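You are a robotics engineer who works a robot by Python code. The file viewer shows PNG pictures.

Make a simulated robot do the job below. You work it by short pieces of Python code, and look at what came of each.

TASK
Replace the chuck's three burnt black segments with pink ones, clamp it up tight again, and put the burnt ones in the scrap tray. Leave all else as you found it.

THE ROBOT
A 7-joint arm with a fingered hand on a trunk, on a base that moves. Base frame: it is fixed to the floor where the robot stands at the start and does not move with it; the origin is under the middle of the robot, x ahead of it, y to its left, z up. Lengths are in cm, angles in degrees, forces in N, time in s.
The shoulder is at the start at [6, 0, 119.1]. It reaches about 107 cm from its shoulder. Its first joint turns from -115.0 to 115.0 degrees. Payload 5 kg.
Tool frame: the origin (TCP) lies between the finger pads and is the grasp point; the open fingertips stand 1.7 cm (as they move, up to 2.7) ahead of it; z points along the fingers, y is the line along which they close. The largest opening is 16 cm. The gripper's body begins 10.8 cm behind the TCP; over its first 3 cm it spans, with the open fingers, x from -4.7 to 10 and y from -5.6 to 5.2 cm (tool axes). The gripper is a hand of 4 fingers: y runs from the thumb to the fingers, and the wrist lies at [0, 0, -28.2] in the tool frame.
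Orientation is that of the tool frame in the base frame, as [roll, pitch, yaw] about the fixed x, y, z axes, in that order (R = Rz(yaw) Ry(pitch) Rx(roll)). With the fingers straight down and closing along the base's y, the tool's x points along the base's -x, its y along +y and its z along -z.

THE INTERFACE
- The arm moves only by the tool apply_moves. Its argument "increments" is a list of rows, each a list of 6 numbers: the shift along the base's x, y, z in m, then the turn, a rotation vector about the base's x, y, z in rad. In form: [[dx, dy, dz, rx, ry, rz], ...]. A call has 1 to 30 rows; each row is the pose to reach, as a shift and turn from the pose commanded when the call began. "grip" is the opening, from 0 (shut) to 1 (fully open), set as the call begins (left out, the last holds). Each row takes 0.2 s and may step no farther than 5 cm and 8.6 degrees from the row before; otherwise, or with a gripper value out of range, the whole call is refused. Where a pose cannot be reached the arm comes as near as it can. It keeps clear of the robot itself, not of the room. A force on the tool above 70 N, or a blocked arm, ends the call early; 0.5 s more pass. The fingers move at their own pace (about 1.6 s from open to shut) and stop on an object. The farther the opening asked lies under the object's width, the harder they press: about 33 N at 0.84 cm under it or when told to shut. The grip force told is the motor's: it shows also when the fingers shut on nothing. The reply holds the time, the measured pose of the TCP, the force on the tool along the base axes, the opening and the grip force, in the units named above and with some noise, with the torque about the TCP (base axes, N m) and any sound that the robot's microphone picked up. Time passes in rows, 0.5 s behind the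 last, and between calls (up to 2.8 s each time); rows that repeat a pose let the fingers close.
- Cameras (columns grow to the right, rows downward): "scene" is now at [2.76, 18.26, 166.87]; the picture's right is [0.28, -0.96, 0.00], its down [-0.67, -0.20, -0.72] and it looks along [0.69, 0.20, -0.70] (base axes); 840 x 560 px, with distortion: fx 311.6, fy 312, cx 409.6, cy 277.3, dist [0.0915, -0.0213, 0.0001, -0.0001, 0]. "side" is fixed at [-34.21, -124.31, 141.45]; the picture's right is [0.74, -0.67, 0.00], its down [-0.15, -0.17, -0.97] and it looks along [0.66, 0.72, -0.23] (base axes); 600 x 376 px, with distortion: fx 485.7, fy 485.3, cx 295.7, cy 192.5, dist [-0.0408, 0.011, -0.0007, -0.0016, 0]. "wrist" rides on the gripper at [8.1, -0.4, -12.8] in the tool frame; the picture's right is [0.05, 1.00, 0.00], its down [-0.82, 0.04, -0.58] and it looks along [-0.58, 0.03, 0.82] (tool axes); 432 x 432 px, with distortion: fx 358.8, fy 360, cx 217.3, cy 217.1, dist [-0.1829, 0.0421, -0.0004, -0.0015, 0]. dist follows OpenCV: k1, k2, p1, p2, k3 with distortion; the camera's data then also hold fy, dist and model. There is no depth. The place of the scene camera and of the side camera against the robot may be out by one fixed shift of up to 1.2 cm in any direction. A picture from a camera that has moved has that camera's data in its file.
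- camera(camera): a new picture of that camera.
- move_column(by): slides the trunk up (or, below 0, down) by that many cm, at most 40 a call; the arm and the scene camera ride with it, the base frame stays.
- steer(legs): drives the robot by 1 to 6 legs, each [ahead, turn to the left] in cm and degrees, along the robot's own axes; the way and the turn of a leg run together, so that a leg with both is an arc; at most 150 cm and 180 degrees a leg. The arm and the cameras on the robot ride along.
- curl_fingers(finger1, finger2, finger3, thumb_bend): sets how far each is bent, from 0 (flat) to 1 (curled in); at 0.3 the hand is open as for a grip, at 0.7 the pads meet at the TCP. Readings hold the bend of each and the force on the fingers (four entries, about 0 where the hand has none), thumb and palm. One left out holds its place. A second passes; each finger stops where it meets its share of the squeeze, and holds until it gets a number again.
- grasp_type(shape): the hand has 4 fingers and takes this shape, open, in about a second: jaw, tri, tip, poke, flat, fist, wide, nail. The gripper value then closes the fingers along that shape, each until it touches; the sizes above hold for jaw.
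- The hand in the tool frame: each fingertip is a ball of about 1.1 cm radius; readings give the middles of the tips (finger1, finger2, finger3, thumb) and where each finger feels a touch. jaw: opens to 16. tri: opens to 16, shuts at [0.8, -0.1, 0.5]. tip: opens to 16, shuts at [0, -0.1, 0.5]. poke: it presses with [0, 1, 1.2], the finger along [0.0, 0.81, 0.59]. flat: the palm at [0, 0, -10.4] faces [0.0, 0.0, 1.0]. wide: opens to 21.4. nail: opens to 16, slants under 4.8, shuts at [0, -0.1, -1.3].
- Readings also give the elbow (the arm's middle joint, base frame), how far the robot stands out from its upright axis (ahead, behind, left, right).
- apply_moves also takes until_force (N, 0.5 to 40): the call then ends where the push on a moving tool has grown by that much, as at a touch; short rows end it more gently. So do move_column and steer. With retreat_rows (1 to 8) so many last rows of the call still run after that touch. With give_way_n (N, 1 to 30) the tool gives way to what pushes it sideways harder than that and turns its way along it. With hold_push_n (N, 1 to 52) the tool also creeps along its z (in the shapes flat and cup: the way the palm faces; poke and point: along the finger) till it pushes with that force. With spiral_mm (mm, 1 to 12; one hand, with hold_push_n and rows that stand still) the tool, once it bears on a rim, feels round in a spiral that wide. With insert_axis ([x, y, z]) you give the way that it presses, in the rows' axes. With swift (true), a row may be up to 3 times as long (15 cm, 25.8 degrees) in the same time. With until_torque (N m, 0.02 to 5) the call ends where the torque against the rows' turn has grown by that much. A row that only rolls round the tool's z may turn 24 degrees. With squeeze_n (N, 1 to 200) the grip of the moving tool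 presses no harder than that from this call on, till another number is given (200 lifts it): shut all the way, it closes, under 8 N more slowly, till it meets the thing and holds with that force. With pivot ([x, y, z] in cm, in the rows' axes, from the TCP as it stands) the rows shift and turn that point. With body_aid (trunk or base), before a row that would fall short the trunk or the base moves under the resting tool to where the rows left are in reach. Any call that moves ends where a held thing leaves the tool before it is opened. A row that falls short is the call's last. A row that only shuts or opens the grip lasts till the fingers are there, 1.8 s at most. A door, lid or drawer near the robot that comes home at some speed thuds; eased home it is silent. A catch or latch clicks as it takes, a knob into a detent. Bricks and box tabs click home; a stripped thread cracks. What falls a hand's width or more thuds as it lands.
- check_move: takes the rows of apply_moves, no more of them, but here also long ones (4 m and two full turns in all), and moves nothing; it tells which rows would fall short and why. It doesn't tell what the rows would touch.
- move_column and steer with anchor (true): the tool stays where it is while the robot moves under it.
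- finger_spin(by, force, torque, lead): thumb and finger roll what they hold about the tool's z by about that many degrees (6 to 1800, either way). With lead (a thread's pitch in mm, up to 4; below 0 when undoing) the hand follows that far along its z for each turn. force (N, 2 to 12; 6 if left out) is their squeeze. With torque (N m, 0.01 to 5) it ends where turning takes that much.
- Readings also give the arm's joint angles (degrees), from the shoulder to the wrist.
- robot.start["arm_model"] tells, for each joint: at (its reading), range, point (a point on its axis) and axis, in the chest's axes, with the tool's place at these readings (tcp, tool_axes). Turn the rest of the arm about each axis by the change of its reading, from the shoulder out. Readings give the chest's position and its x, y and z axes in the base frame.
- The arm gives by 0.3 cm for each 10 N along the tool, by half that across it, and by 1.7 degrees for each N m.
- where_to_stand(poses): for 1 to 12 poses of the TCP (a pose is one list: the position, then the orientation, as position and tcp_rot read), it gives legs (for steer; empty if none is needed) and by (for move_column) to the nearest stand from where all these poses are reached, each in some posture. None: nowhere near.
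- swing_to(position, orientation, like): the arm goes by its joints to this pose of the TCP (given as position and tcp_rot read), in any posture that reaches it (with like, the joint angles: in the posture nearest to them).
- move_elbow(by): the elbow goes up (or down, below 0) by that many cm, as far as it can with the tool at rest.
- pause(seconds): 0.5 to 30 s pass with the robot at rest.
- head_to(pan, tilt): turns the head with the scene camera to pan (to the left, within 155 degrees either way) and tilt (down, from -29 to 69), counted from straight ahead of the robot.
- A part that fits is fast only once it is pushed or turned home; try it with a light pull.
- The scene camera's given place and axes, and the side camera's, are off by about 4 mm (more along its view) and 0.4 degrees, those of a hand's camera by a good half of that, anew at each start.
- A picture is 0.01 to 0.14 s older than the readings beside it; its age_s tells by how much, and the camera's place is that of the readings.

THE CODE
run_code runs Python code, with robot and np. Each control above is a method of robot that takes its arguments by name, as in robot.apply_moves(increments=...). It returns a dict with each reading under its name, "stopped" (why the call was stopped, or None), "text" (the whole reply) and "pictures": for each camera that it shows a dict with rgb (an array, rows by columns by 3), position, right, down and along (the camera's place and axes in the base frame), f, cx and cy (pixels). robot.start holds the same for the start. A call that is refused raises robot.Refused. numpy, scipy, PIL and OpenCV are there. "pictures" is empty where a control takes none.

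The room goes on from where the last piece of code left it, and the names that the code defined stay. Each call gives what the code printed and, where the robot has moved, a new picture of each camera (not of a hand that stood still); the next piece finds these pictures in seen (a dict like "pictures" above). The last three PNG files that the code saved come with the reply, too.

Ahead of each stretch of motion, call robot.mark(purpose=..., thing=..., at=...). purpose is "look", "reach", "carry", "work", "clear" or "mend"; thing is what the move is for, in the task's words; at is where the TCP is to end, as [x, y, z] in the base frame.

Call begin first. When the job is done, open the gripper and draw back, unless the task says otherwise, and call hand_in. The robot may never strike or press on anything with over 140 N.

Request:
begin()

```text
The code runs in /workdir/runs/start0.
clock: 0.0
position: [38.72, -25.08, 115.12]
tcp_rot: [-179.8, 0.0, 179.9]
ft_force: [-1.1, -0.1, -0.1]
wrist_torque: [0.0, -0.01, 0.02]
opening: 15.98
finger_force: 0.0
shape: jaw
bend: [0.3, 0.3, 0.3, 0.3]
finger forces: [0.0, 0.1, 0.0, 0.0, 0.0, 0.0]
fingertips: [[3.06, 9.02, 0.67], [0.06, 9.04, 0.72], [-2.96, 9.04, 0.72], [-0.04, -9.23, 0.4]]
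joint angles: [5.6, 0.7, -32.2, 116.5, -20.3, 74.0, -148.5]
elbow: [9.64, -2.58, 157.91]
trunk travel left (down, up): [-80.0, 19.0]
robot x, y, heading: [0.2, 0.42, 0.1]
stands out: [45.2, 30.2, 34.5, 35.9]
chest position: [-0.08, 0.03, 119.05]
chest axes: [[1.0, 0.0, 0.0], [0.0, 1.0, 0.0], [0.0, 0.0, 1.0]]
head pan, tilt: [16.6, 44.3]
at 0 s; pictures: scene, wrist, side
```

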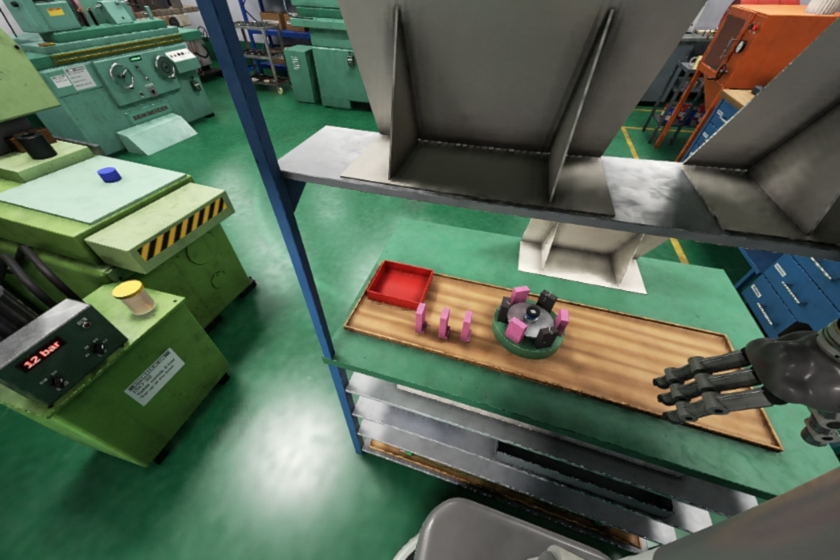

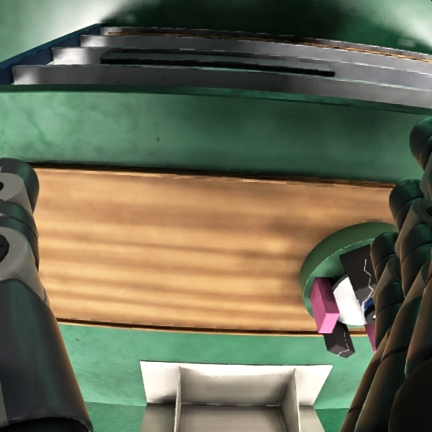

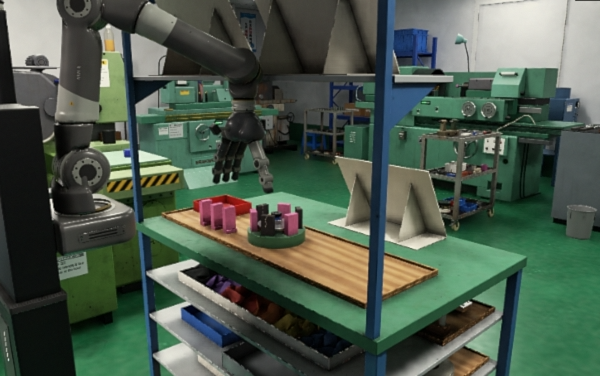

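```python
import cv2, json
from PIL import Image
S=robot.start
print({k:v for k,v in S.items() if k not in('pictures','text')})
for k,p in S['pictures'].items():
    print(k,{a:b for a,b in p.items() if a!='rgb'})
def crop(p,box,sc,name):
    im=Image.fromarray(p['rgb']).crop(box); im=im.resize((int(im.width*sc),int(im.height*sc)),Image.BICUBIC); im.save(name)
crop(S['pictures']['scene'],(350,240,600,380),5,'a.png')
crop(S['pictures']['side'],(170,170,330,270),7,'b.png')
crop(S['pictures']['wrist'],(280,200,432,380),5,'c.png')
```

```text
{'stopped': None, 'clock': 0.0, 'position': [38.72, -25.08, 115.12], 'tcp_rot': [-179.8, 0.0, 179.9], 'ft_force': [-1.1, -0.1, -0.1], 'wrist_torque': [0.0, -0.01, 0.02], 'opening': 15.98, 'finger_force': 0.0, 'shape': 'jaw', 'bend': [0.3, 0.3, 0.3, 0.3], 'finger forces': [0.0, 0.1, 0.0, 0.0, 0.0, 0.0], 'fingertips': [[3.06, 9.02, 0.67], [0.06, 9.04, 0.72], [-2.96, 9.04, 0.72], [-0.04, -9.23, 0.4]], 'joint angles': [5.6, 0.7, -32.2, 116.5, -20.3, 74.0, -148.5], 'elbow': [9.64, -2.58, 157.91], 'trunk travel left (down, up)': [-80.0, 19.0], 'robot x, y, heading': [0.2, 0.42, 0.1], 'stands out': [45.2, 30.2, 34.5, 35.9], 'chest position': [-0.08, 0.03, 119.05], 'chest axes': [[1.0, 0.0, 0.0], [0.0, 1.0, 0.0], [0.0, 0.0, 1.0]], 'head pan, tilt': [16.6, 44.3], 'arm_model': {'at': [5.58, 0.71, -32.19, 116.48, -20.3, 74.04, -148.55], 'range': [[-112.0, 112.0], [-18.0, 155.0], [-147.0, 147.0], [2.0, 147.0], [-164.0, 164.0], [-164.0, 164.0], [-172.0, 172.0]], 'point': [[6.0, 0.0, -9.99], [6.0, 0.0, 0.01], [6.14, -0.01, 11.61], [9.6, -2.47, 38.65], [19.87, -10.44, 36.44], [38.63, -25.08, 24.28], [38.63, -25.09, 17.28]], 'axis': [[0.0, 0.0, -1.0], [0.0973, 0.9953, 0.0], [0.0123, -0.0012, 0.9999], [0.6125, 0.7904, -0.0066], [0.702, -0.5477, -0.4552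], [0.7393, 0.4504, -0.5006], [0.0004, -0.0015, -1.0]], 'slides': [False, False, False, False, False, False, False], 'tcp': [38.64, -25.13, -3.9], 'tool_axes': [[-1.0, 0.001, -0.0004], [0.001, 1.0, -0.0015], [0.0004, -0.0015, -1.0]]}}
scene {'position': array([  2.76,  18.26, 166.87]), 'right': array([ 0.2849, -0.9586,  0.    ]), 'down': array([-0.669 , -0.1988, -0.7162]), 'along': array([ 0.6865,  0.2041, -0.6979]), 'f': 311.6, 'cx': 409.6, 'cy': 277.3, 'fy': 312.0, 'dist': array([ 0.0915, -0.0213,  0.0001, -0.0001,  0.    ]), 'model': 'radial', 'age_s': 0.023}
wrist {'position': array([ 30.42, -25.36, 128.11]), 'right': array([-0.0515,  0.9987, -0.0019]), 'down': array([0.8158, 0.0431, 0.5766]), 'along': array([ 0.5759,  0.0281, -0.817 ]), 'f': 358.8, 'cx': 217.3, 'cy': 217.1, 'fy': 360.0, 'dist': array([-0.1829,  0.0421, -0.0004, -0.0015,  0.    ]), 'model': 'radial', 'age_s': 0.047}
side {'position': array([ -34.21, -124.31,  141.45]), 'right': array([ 0.7391, -0.6736,  0.    ]), 'down': array([-0.1527, -0.1675, -0.974 ]), 'along': array([ 0.6561,  0.7199, -0.2266]), 'f': 485.7, 'cx': 295.7, 'cy': 192.5, 'fy': 485.3, 'dist': array([-0.0408,  0.011 , -0.0007, -0.0016,  0.    ]), 'model': 'radial', 'age_s': 0.071}
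at 0 s; pictures: a.png, b.png, c.png
```

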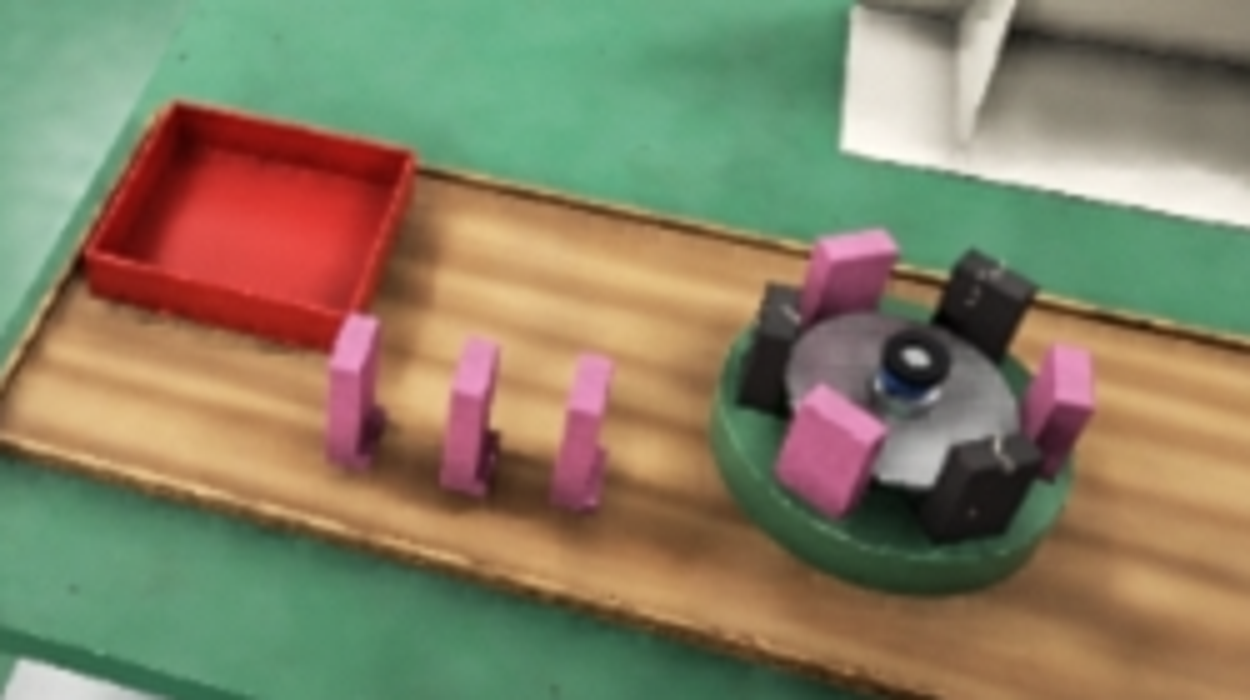

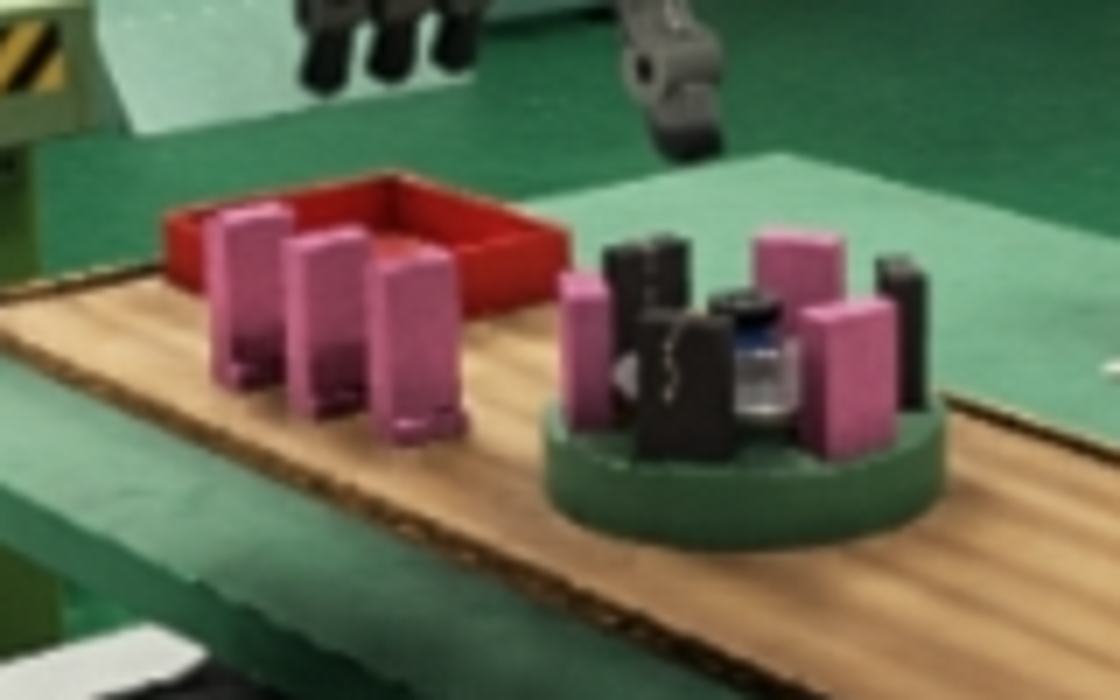

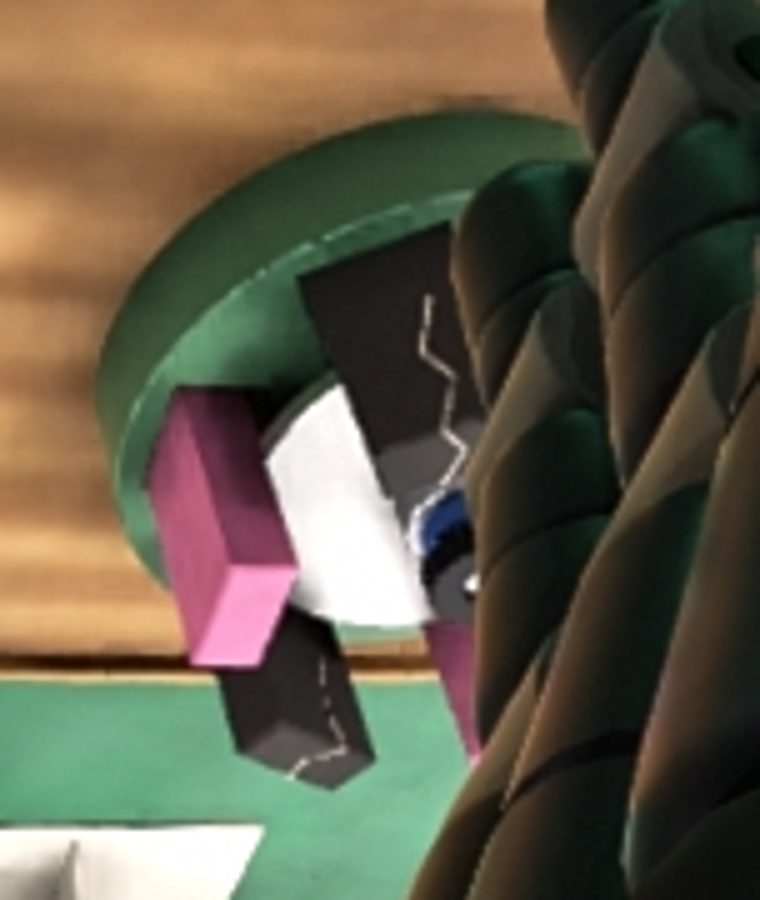

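```python
from scipy.spatial.transform import Rotation as Rot
def grab(cam,n=6):
    ps=[robot.camera(camera=cam)['pictures'][cam] for i in range(n)]
    p=dict(ps[-1]); p['rgb']=np.mean([q['rgb'].astype(float) for q in ps],0).round().astype(np.uint8); return p
def KD(p): return np.array([[p['f'],0,p['cx']],[0,p['fy'],p['cy']],[0,0,1.]]),np.array(p['dist'],float)
def RM(p): return np.array([p['right'],p['down'],p['along']],float)
def ray(p,u,v):
    K,D=KD(p); x=cv2.undistortPointsIter(np.array([[[u,v]]],float),K,D,None,None,(3,100,1e-9))[0,0]
    d=RM(p).T@np.array([x[0],x[1],1]); return np.array(p['position'],float),d/np.linalg.norm(d)
def proj(p,P):
    K,D=KD(p); P=np.atleast_2d(np.array(P,float)); Q=(P-p['position'])@RM(p).T
    return cv2.projectPoints(Q,np.zeros(3),np.zeros(3),K,D)[0][:,0]
def onz(p,u,v,z):
    o,d=ray(p,u,v); return o+d*(z-o[2])/d[2]
def tri(*obs):
    A=np.zeros((3,3));b=np.zeros(3);rs=[ray(*o) for o in obs]
    for o,d in rs: M=np.eye(3)-np.outer(d,d);A+=M;b+=M@o
    P=np.linalg.solve(A,b); return P,[round(float(np.linalg.norm(np.cross(P-o,d))),2) for o,d in rs]
def crop(p,box,sc,name,grid=10,gam=1.0,pts=None,lines=None):
    a=p['rgb'][box[1]:box[3],box[0]:box[2]]
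    a=(255*(a/255.)**gam).astype(np.uint8)
    im=cv2.resize(a,None,fx=sc,fy=sc,interpolation=cv2.INTER_CUBIC)
    T=lambda u,v:(int(round((u-box[0]+.5)*sc-.5)),int(round((v-box[1]+.5)*sc-.5)))
    if grid:
        for u in range(-(-box[0]//grid)*grid,box[2],grid):
            x=T(u,0)[0]; cv2.line(im,(x,0),(x,8),(255,255,0),1); cv2.putText(im,str(u),(x-12,20),0,.38,(255,255,0),1)
        for v in range(-(-box[1]//grid)*grid,box[3],grid):
            y=T(0,v)[1]; cv2.line(im,(0,y),(8,y),(255,255,0),1); cv2.putText(im,str(v),(10,y+4),0,.38,(255,255,0),1)
    if pts is not None:
        for u,v in pts: cv2.circle(im,T(u,v),2,(0,255,255),-1)
    if lines is not None:
        for L in lines:
            cv2.polylines(im,[np.array([T(u,v) for u,v in L],np.int32)],False,(0,255,255),1,cv2.LINE_AA)
    Image.fromarray(im).save(name)
sc0=grab('scene');sd0=grab('side');wr0=grab('wrist')
crop(sc0,(485,278,575,365),11,'a.png',gam=.7)
crop(sd0,(240,195,315,255),14,'b.png',gam=.7)
crop(sd0,(190,190,255,245),16,'c.png',gam=.8)
```

```text
at 0 s; pictures: a.png, b.png, c.png
```

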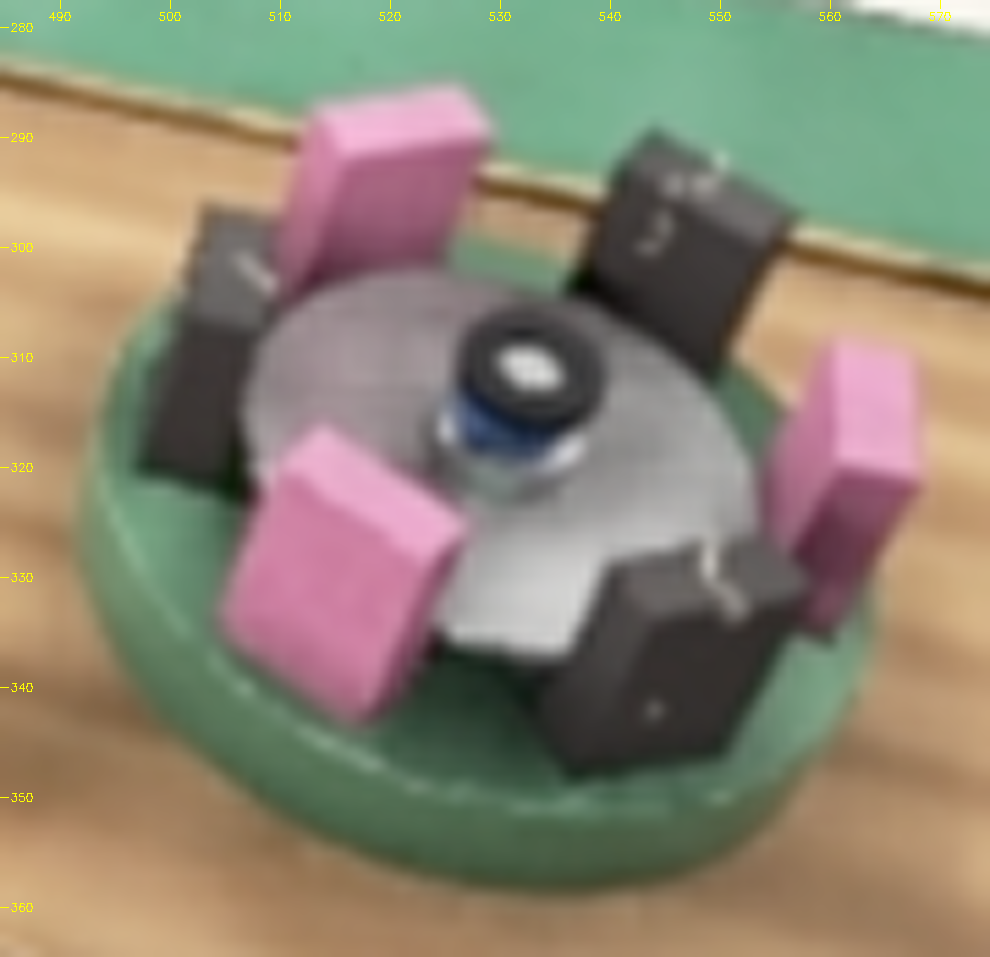

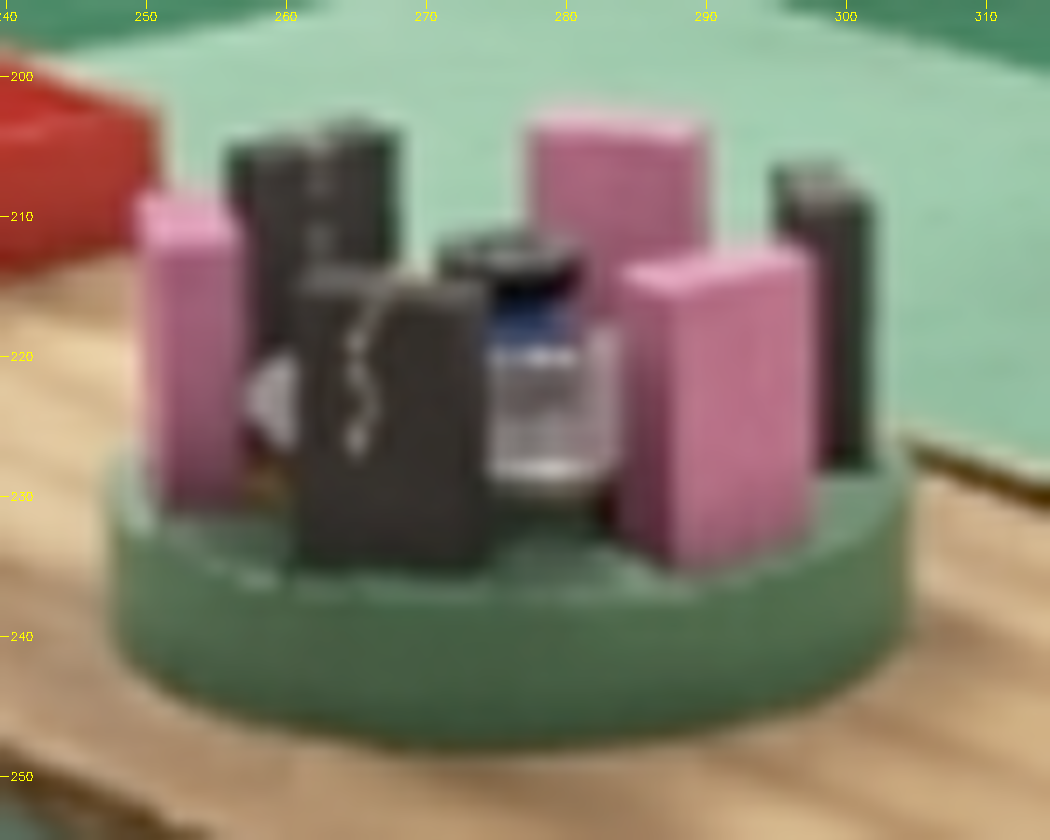

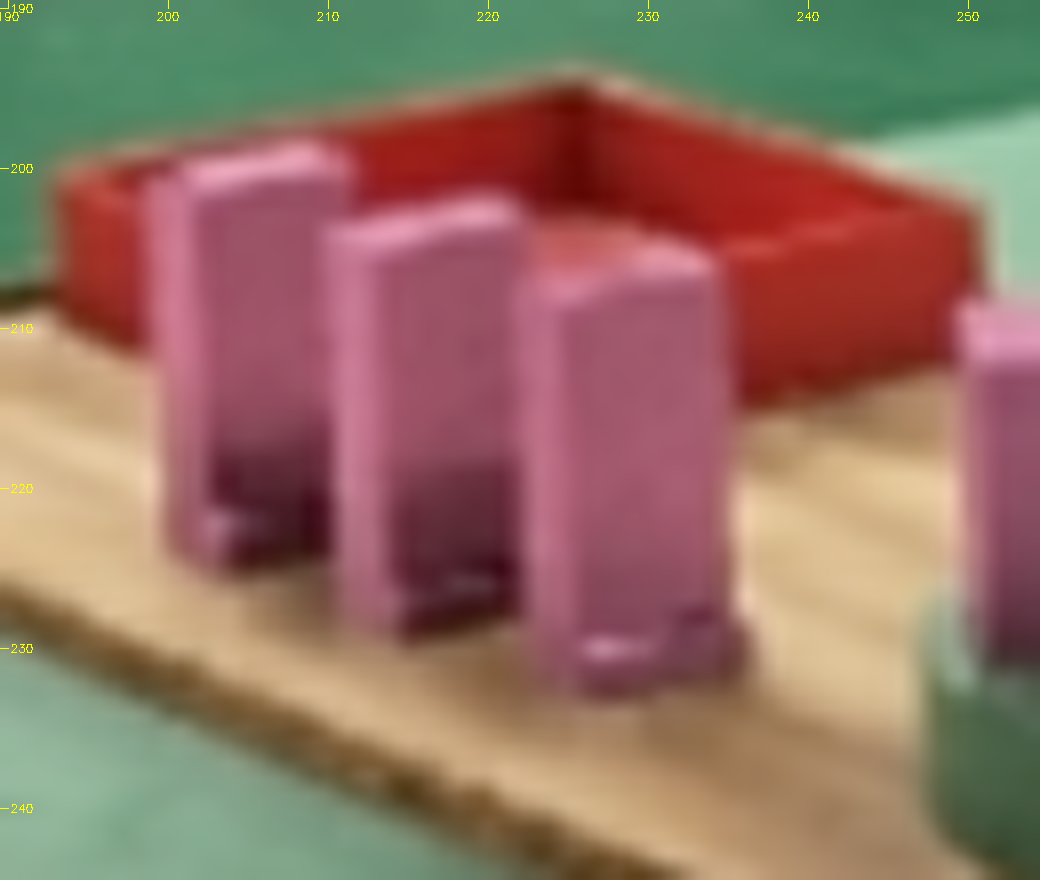

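```python
np.set_printoptions(precision=2,suppress=True)
print('knob',tri((sc0,532.7,311),(sd0,276,212.7)), tri((sc0,532.7,311),(sd0,276,212.7),(wr0,375,316.5)))
segs={'pinkFar':((520.8,288.8),(283.7,203.5)),'blackFarR':((548.6,294.3),(298.2,207.5)),'pinkR':((564,314.5),(290.5,213.8)),'blackNear':((548.8,330),(267.5,214.7)),'pinkNear':((518.5,323.3),(253,210.3)),'blackL':((506.5,302),(262,204.7))}
for k,(a,b) in segs.items(): print(k,tri((sc0,*a),(sd0,*b)))
crop(sc0,(360,250,485,350),9,'a.png',gam=.8)
crop(wr0,(290,210,400,370),6,'b.png',gam=.7)
crop(sd0,(100,0,480,376),3,'c.png',grid=50)
```

```text
knob (array([69.88,  0.59, 96.06]), [0.53, 0.53]) (array([69.95,  0.33, 95.85]), [0.56, 0.65, 0.5])
pinkFar (array([76.74,  4.43, 97.4 ]), [0.58, 0.58])
blackFarR (array([76.64, -3.43, 97.47]), [0.56, 0.56])
pinkR (array([69.73, -7.25, 97.38]), [0.44, 0.44])
blackNear (array([63.01, -3.2 , 97.43]), [0.54, 0.54])
pinkNear (array([62.92,  4.55, 97.43]), [0.52, 0.52])
blackL (array([69.81,  8.22, 97.51]), [0.5, 0.5])
at 0 s; pictures: a.png, b.png, c.png
```

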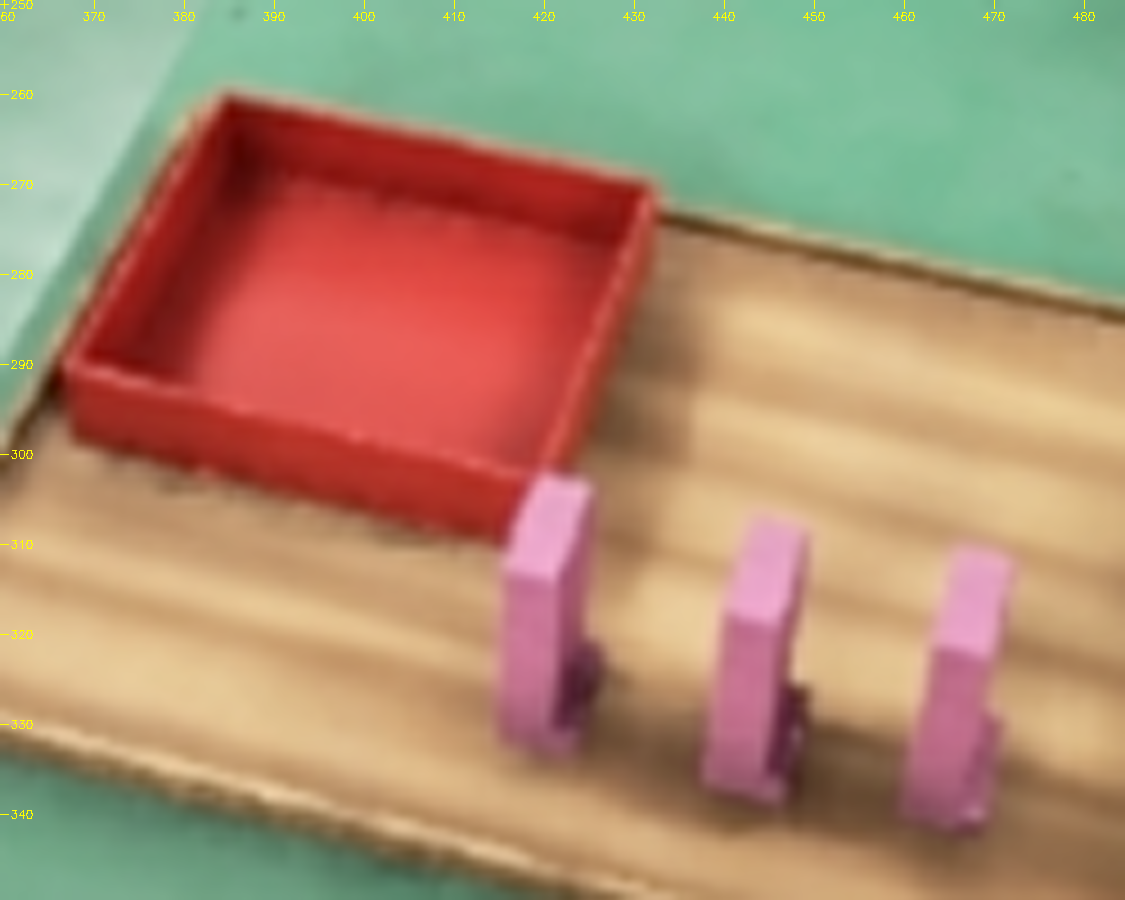

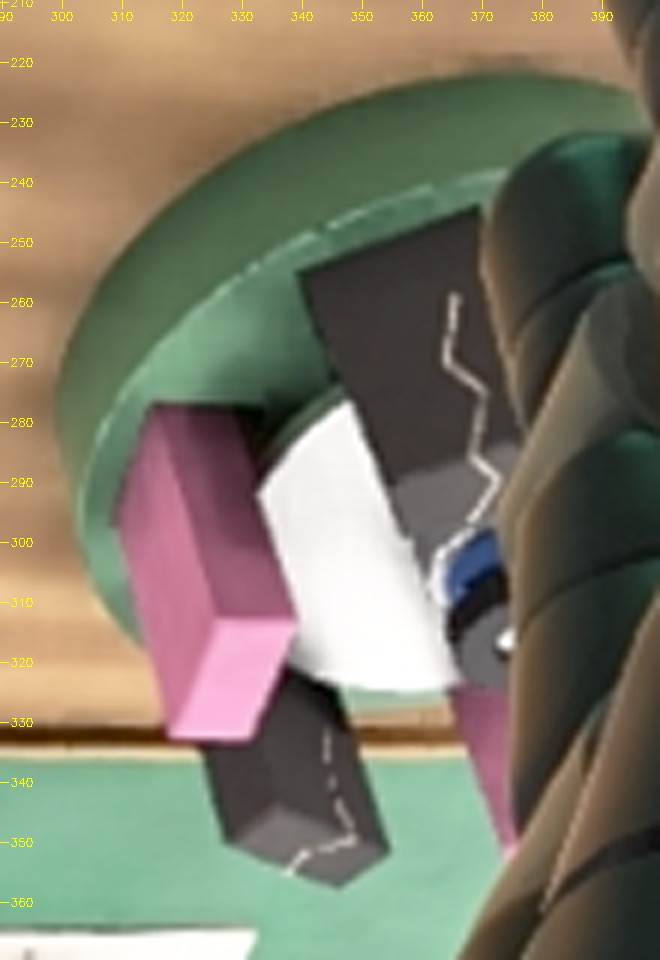

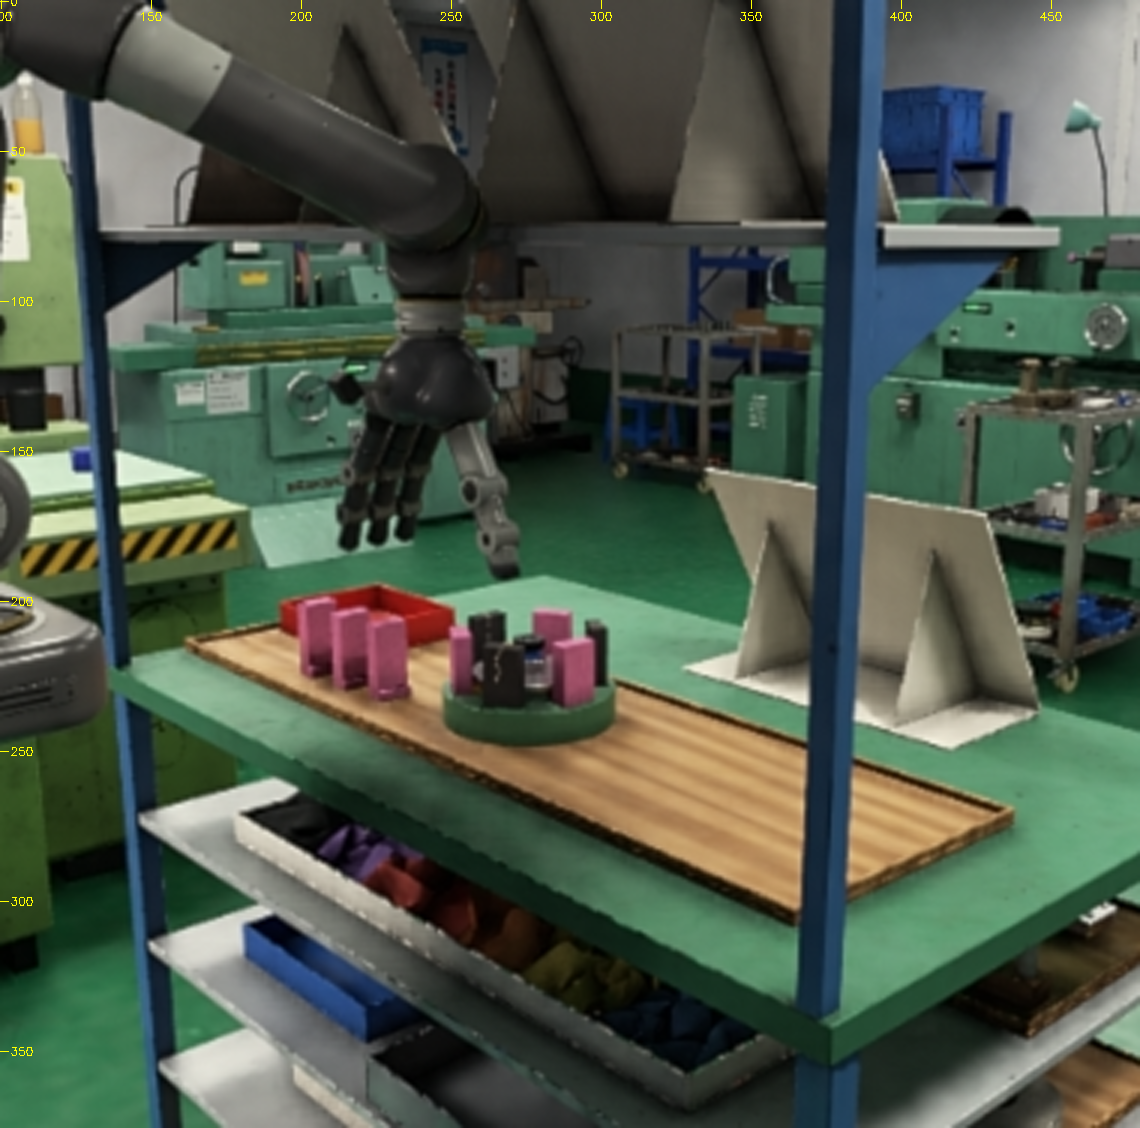

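```python
print('shelf near-left',tri((sc0,279,163),(sd0,133,76)))
for z in (137,138,139,140):
    print(z,[onz(sc0,u,v,z) for u,v in [(279,163),(326,126),(420,191),(620,222),(830,243),(640,158)]])
for k,(a,b) in {'s1':((420.7,307.8),(205.3,199.8)),'s2':((444.3,312.7),(216,203.3)),'s3':((467.3,316.2),(228.3,206.6)),'trayNL':((367.3,290),(193,200.3)),'trayFL':((384.5,260),(226,194)),'trayFR':((432.5,270),(250.7,202.5)),'trayNLbot':((368,298),(193.3,209)),'s3bot':((461,340),(223.3,232)),'boardNL':((344.5,326),(162,213)),'boardNR':((783,449),(365,304)),'benchNL':((322,360),(135,223))}.items(): print(k,tri((sc0,*a),(sd0,*b)))
crop(sc0,(240,80,840,280),2,'a.png',grid=50)
crop(sd0,(110,50,470,130),4,'b.png',grid=20)
print(robot.start['text'])
```

```text
shelf near-left (array([ 46.2 ,  54.16, 143.03]), [0.1, 0.1])
137 [array([ 57.45,  63.34, 137.  ]), array([ 80.01,  63.94, 137.  ]), array([ 55.2 ,  31.79, 137.  ]), array([ 53.96,  -1.78, 137.  ]), array([ 55.6 , -27.69, 137.  ]), array([ 80.12,  -9.04, 137.  ])]
138 [array([ 55.62,  61.84, 138.  ]), array([ 77.43,  62.42, 138.  ]), array([ 53.44,  31.33, 138.  ]), array([ 52.25,  -1.11, 138.  ]), array([ 53.83, -26.15, 138.  ]), array([ 77.53,  -8.12, 138.  ])]
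139 [array([ 53.79,  60.33, 139.  ]), array([ 74.84,  60.89, 139.  ]), array([ 51.69,  30.88, 139.  ]), array([ 50.53,  -0.44, 139.  ]), array([ 52.06, -24.61, 139.  ]), array([ 74.94,  -7.21, 139.  ])]
140 [array([ 51.96,  58.82, 140.  ]), array([ 72.25,  59.36, 140.  ]), array([ 49.93,  30.43, 140.  ]), array([ 48.82,   0.23, 140.  ]), array([ 50.29, -23.07, 140.  ]), array([ 72.35,  -6.3 , 140.  ])]
s1 (array([61.11, 31.98, 96.51]), [0.41, 0.41])
s2 (array([61.35, 24.95, 96.42]), [0.4, 0.4])
s3 (array([62.24, 18.36, 96.23]), [0.47, 0.47])
trayNL (array([67.42, 51.97, 91.62]), [0.33, 0.33])
trayFL (array([83.73, 51.66, 91.6 ]), [0.61, 0.61])
trayFR (array([83.8 , 33.55, 91.17]), [0.49, 0.49])
trayNLbot (array([67.34, 52.04, 87.79]), [0.38, 0.38])
s3bot (array([60.11, 18.84, 87.01]), [0.35, 0.35])
boardNL (array([54.16, 54.51, 88.03]), [0.34, 0.34])
boardNR (array([ 53.05, -53.84,  86.92]), [0.32, 0.32])
benchNL (array([43.07, 56.63, 85.46]), [0.52, 0.52])
clock: 0.0
position: [38.72, -25.08, 115.12]
tcp_rot: [-179.8, 0.0, 179.9]
ft_force: [-1.1, -0.1, -0.1]
wrist_torque: [0.0, -0.01, 0.02]
opening: 15.98
finger_force: 0.0
shape: jaw
bend: [0.3, 0.3, 0.3, 0.3]
finger forces: [0.0, 0.1, 0.0, 0.0, 0.0, 0.0]
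fingertips: [[3.06, 9.02, 0.67], [0.06, 9.04, 0.72], [-2.96, 9.04, 0.72], [-0.04, -9.23, 0.4]]
joint angles: [5.6, 0.7, -32.2, 116.5, -20.3, 74.0, -148.5]
elbow: [9.64, -2.58, 157.91]
trunk travel left (down, up): [-80.0, 19.0]
robot x, y, heading: [0.2, 0.42, 0.1]
stands out: [45.2, 30.2, 34.5, 35.9]
chest position: [-0.08, 0.03, 119.05]
chest axes: [[1.0, 0.0, 0.0], [0.0, 1.0, 0.0], [0.0, 0.0, 1.0]]
head pan, tilt: [16.6, 44.3]
at 0 s; pictures: a.png, b.png
```

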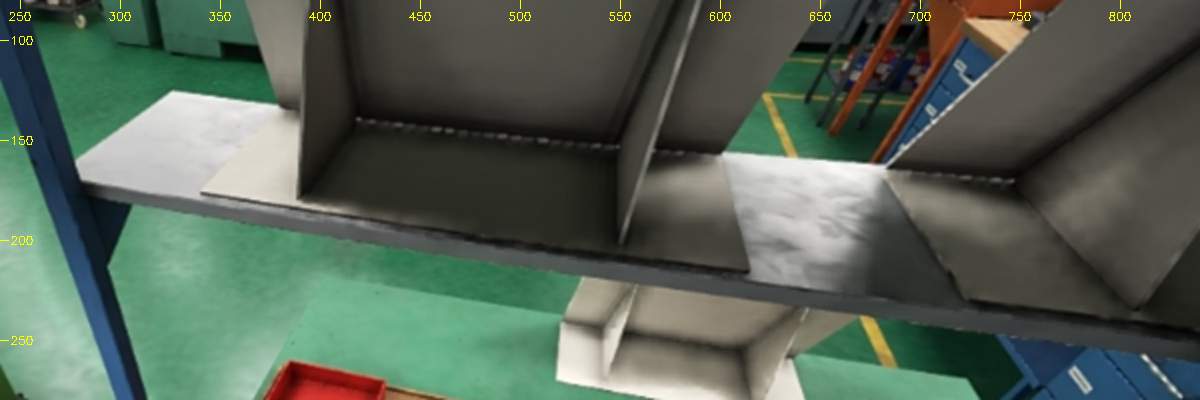

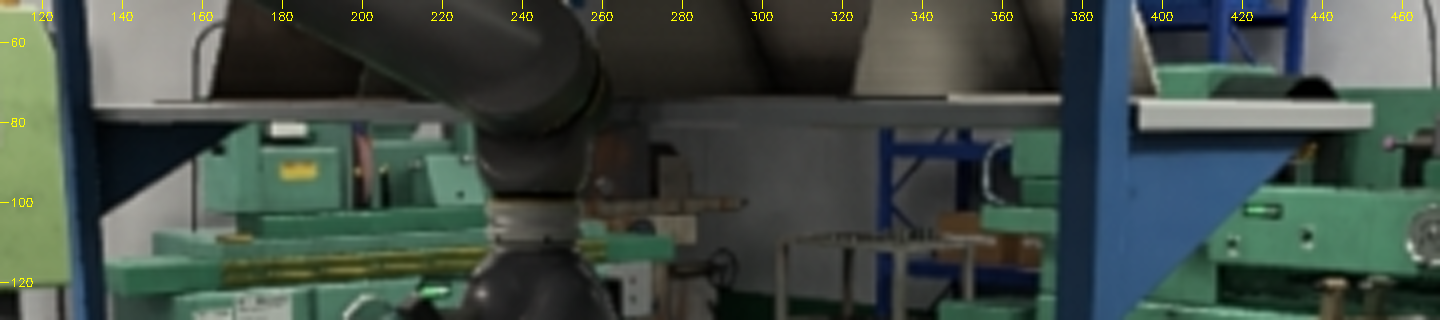

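```python
from scipy.optimize import least_squares
AM=S['arm_model']; q0=np.array(AM['at']); QR=np.array(AM['range'])
def fk(q,chest=(0,0,119.05)):
    R=np.eye(3);t=np.zeros(3);pts=[]
    for i in range(7):
        a=np.array(AM['axis'][i]);a=a/np.linalg.norm(a);p=np.array(AM['point'][i])
        pts.append(R@p+t+chest)
        Ri=Rot.from_rotvec(a*np.radians(q[i]-q0[i])).as_matrix()
        t=t+R@(p-Ri@p);R=R@Ri
    return R@np.array(AM['tcp'])+t+chest,R@np.array(AM['tool_axes']).T,np.array(pts)
def Rt(yaw,tilt=0,tdir=0):
    # fingers down, base yaw (180 = start); tilt: fingertips lean toward azimuth tdir
    R=Rot.from_euler('xyz',[180,0,yaw],degrees=True)
    ax=np.array([np.sin(np.radians(tdir)),-np.cos(np.radians(tdir)),0])
    return (Rot.from_rotvec(ax*np.radians(tilt))*R).as_matrix()
def ik(P,R,qi,chest,w=0.002):
    def f(q):
        p,r,_=fk(q,chest); return np.r_[p-P,30*Rot.from_matrix(r@R.T).as_rotvec(),w*(q-qi)]
    s=least_squares(f,np.clip(qi,QR[:,0]+.1,QR[:,1]-.1),bounds=(QR[:,0],QR[:,1])); return s.x,np.linalg.norm(s.fun[:6])
print(fk(q0)[0],fk(q0)[1])
for cz in (105,99):
  ch=np.array([0,0,cz]); q=q0.copy()
  for P in [(45,-20,104),(55,-10,104),(63,-3,104),(70,0.5,104),(70,.5,96),(76.6,-3.4,101),(61.5,25,96),(61,32,102),(72,39,101)]:
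    q,e=ik(np.array(P),Rt(180),q,ch); print(cz,P,q.round(0),round(e,2),fk(q,ch)[2][3])
print(onz(sc0,326,126,143),onz(sc0,640,158,143),onz(sc0,620,222,143),onz(sc0,420,191,143))
print(proj(sd0,[[38.7,-25.1,143.3],[38.7,-25.1,148.8],[44.5,-10,143],[44.5,-10,141]]))
```

```text
[ 38.64 -25.13 115.15] [[-1.  0.  0.]
 [ 0.  1. -0.]
 [-0. -0. -1.]]
105 (45, -20, 104) [   0.    3.  -28.  109.  -21.   80. -142.] 0.0 [ 11.74  -1.88 143.42]
105 (55, -10, 104) [  -8.   13.  -22.   98.  -19.   83. -130.] 0.0 [ 18.09   0.1  141.97]
105 (63, -3, 104) [ -11.   23.  -19.   84.  -18.   88. -125.] 0.0 [ 24.49   2.38 139.14]
105 (70, 0.5, 104) [ -11.   34.  -18.   67.  -19.   97. -125.] 0.0 [ 30.71   3.64 134.81]
105 (70, 0.5, 96) [ -11.   37.  -17.   75.  -13.   83. -120.] 0.0 [ 31.84   4.   133.79]
105 (76.6, -3.4, 101) [  -5.   48.  -18.   47.  -20.  104. -131.] 0.0 [ 37.4    1.34 127.91]
105 (61.5, 25, 96) [-34.  31. -14.  83. -15.  79. -93.] 0.0 [ 26.04  12.23 136.01]
105 (61, 32, 102) [-38.  34. -13.  70. -20.  92. -92.] 0.0 [ 25.89  14.58 135.07]
105 (72, 39, 101) [ -32.   67.  -15.   12.  -29.  125. -105.] 1.49 [ 37.89  18.85 116.85]
99 (45, -20, 104) [   0.    1.  -27.  103.  -26.   91. -145.] 0.0 [ 10.34  -1.84 137.61]
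99 (55, -10, 104) [  -7.   11.  -22.   92.  -24.   94. -133.] 0.0 [ 16.98  -0.08 136.31]
99 (63, -3, 104) [ -11.   22.  -19.   77.  -23.   99. -128.] 0.0 [ 23.85   2.06 133.5 ]
99 (70, 0.5, 104) [ -10.   34.  -18.   58.  -25.  108. -130.] 0.0 [ 30.73   3.2  128.85]
99 (70, 0.5, 96) [ -11.   35.  -17.   69.  -18.   93. -123.] 0.0 [ 30.88   3.61 128.68]
99 (76.6, -3.4, 101) [  -3.   50.  -18.   34.  -26.  119. -138.] 0.0 [ 38.18   0.47 120.84]
99 (61.5, 25, 96) [-33.  29. -13.  77. -20.  89. -96.] 0.0 [ 25.08  11.29 130.95]
99 (61, 32, 102) [-37.  33. -12.  62. -26. 103. -96.] 0.0 [ 25.83  14.05 129.37]
99 (72, 39, 101) [ -32.   62.  -11.   12.  -35.  128. -107.] 3.0 [ 37.05  18.35 113.54]
[ 64.49  54.77 143.  ] [ 64.58  -3.56 143.  ] [ 43.68   2.24 143.  ] [ 44.66  29.07 143.  ]
[[242.87  72.06]
 [242.35  48.86]
 [227.36  74.05]
 [227.57  81.46]]
at 0 s; pictures: none, as the robot has not moved
```

```python
from scipy.spatial.transform import Slerp
last=S
def show(r,keys=('stopped','clock','position','tcp_rot','ft_force','wrist_torque','opening','finger_force','finger forces','fingertips','joint angles','elbow','chest position')):
    global last; last=r
    print(' | '.join(f"{k}: {r.get(k)}" for k in keys))
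    ex=[l for l in r['text'].split('\n') if not any(l.startswith(k) for k in S.keys())]
    if ex: print('   >>',ex)
    return r
def pose(r=None):
    r=r or last
    return np.array(r['position'],float),Rot.from_euler('xyz',r['tcp_rot'],degrees=True).as_matrix()
def clear(q,ch):
    # least gap between forearm/wrist and the shelf
    p,R,pts=fk(q,ch); e,w=pts[3],pts[5]; best=1e9
    for s in np.linspace(0,1,21):
        c=e+(w-e)*s; rad=5.8 if s>.9 or s<.1 else 4.8
        d=np.maximum(np.maximum(np.array([43.5,-58,141.0])-c,c-np.array([65,56,170])),0)
        best=min(best,np.linalg.norm(d)-rad)
    return best
robot.mark(purpose='reach',thing="the chuck's clamp knob",at=[69.8,0.5,103])
show(robot.move_column(by=-12))
show(robot.move_column(by=-8,anchor=True))
```

```text
stopped: None | clock: 2.0 | position: [38.74, -25.16, 103.2] | tcp_rot: [-179.8, 0.0, 180.0] | ft_force: [-0.3, -0.3, -0.5] | wrist_torque: [0.0, 0.03, 0.01] | opening: 15.98 | finger_force: 0.0 | finger forces: [0.0, 0.0, 0.0, 0.1, 0.1, 0.0] | fingertips: [[3.0, 8.98, 0.6], [0.04, 8.99, 0.53], [-3.03, 9.01, 0.61], [-0.04, -9.23, 0.4]] | joint angles: [9.8, 0.7, -27.9, 116.5, -20.4, 74.0, -148.4] | elbow: [9.66, -2.2, 145.65] | chest position: [0.01, 0.06, 107.1]
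stopped: None | clock: 3.8 | position: [38.72, -25.11, 103.3] | tcp_rot: [-179.8, 0.0, 180.0] | ft_force: [0.4, 0.0, 0.1] | wrist_torque: [0.01, 0.0, 0.01] | opening: 15.98 | finger_force: 0.1 | finger forces: [0.0, 0.0, 0.1, 0.1, 0.0, 0.1] | fingertips: [[3.0, 8.98, 0.6], [0.04, 8.99, 0.53], [-3.03, 9.01, 0.61], [-0.04, -9.23, 0.4]] | joint angles: [5.1, -3.1, -31.2, 107.8, -27.9, 89.0, -152.0] | elbow: [7.02, -2.33, 137.96] | chest position: [0.1, 0.0, 99.05]
at 4 s; pictures: scene, wrist, side
```

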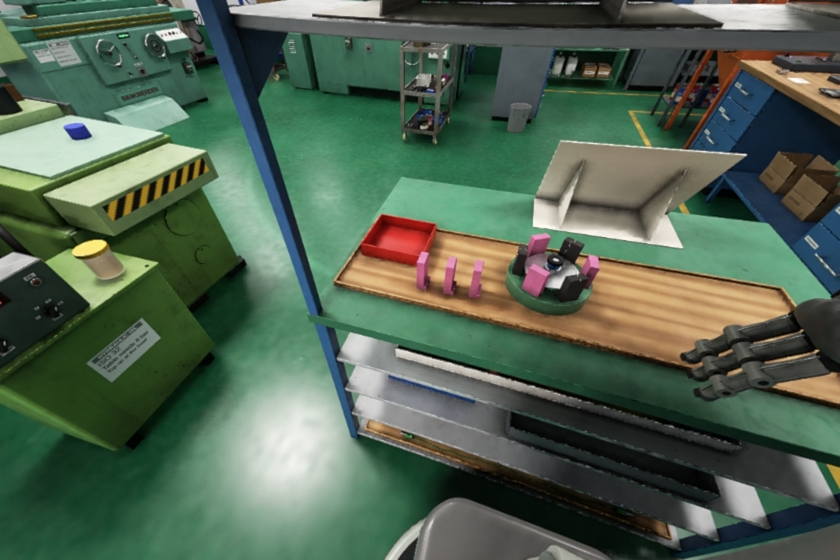

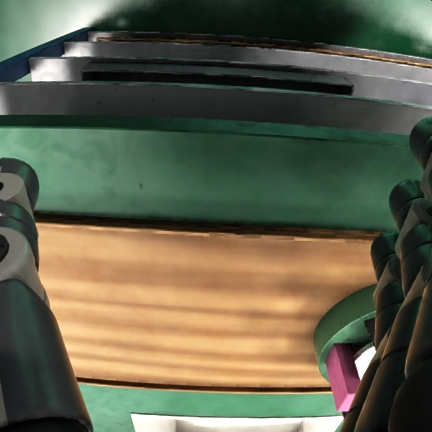

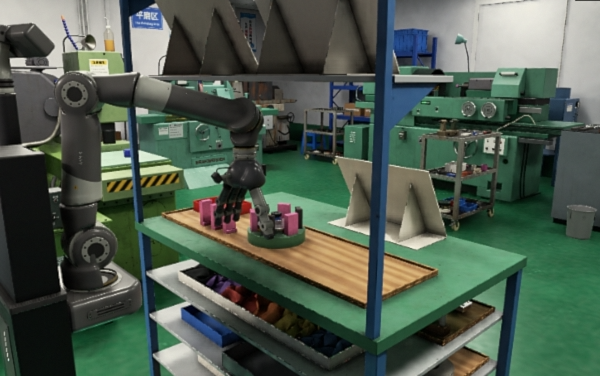

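```python
sc1=grab('scene',8); wr1=grab('wrist',3)
crop(sc1,(500,226,606,320),10,'a.png',gam=.7)
crop(sc1,(405,245,495,305),12,'b.png',gam=.7)
def rows_to(wps,start=None,v=4.0,w=7.0,ease=True):
    """waypoints [(P,R),...] -> rows, eased over the whole path"""
    P0,R0=start if start is not None else pose()
    Ps=[P0]+[np.array(a[0],float) for a in wps]; Rs=[R0]+[a[1] for a in wps]
    L=[max(np.linalg.norm(Ps[i+1]-Ps[i])/v,np.degrees(Rot.from_matrix(Rs[i+1]@Rs[i].T).magnitude())/w,1e-4) for i in range(len(wps))]
    c=np.r_[0,np.cumsum(L)]; T=c[-1]
    n=max(int(np.ceil(T))+(2 if ease and T>1.5 else 0),1)
    sp=np.ones(n)
    if ease and n>=4: sp[0]=sp[-1]=.35; sp[1]=sp[-2]=.75
    s=np.cumsum(sp)/sp.sum()*T
    sl=Slerp(c,Rot.from_matrix(np.array(Rs))); out=[]
    for t in np.minimum(s,T):
        P=np.array([np.interp(t,c,[p[k] for p in Ps]) for k in range(3)])
        out.append(list((P-P0)/100)+list((sl(t)*Rot.from_matrix(R0).inv()).as_rotvec()))
    return [[float(x) for x in r] for r in out]
def sim(rows,verbose=False):
    P0,R0=pose(); q=np.array(last['joint angles'],float); ch=np.array(last['chest position']); mc=1e9;me=0
    for r in rows:
        q,e=ik(P0+100*np.array(r[:3]),Rot.from_rotvec(r[3:]).as_matrix()@R0,q,ch); c=clear(q,ch); mc=min(mc,c); me=max(me,e)
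        if verbose: print(q.round(0),round(e,2),round(c,1))
    print('n',len(rows),'end q',q.round(0),'max err',round(me,2),'min shelf gap',round(mc,1))
rows=rows_to([((63,-1,103.5),Rt(165))]); sim(rows)
print(robot.check_move(increments=rows)['text'])
```

```text
n 11 end q [ -12.   22.  -18.   78.  -23.   98. -111.] max err 0.0 min shelf gap 3.0
every row is in reach
fingertips at the last pose, as now bent (base frame): [[62.4, 8.5, 102.8], [65.3, 7.7, 102.8], [68.2, 6.9, 102.8], [60.5, -9.9, 103.0]]
at 4 s; pictures: scene, wrist, side, a.png, b.png
```

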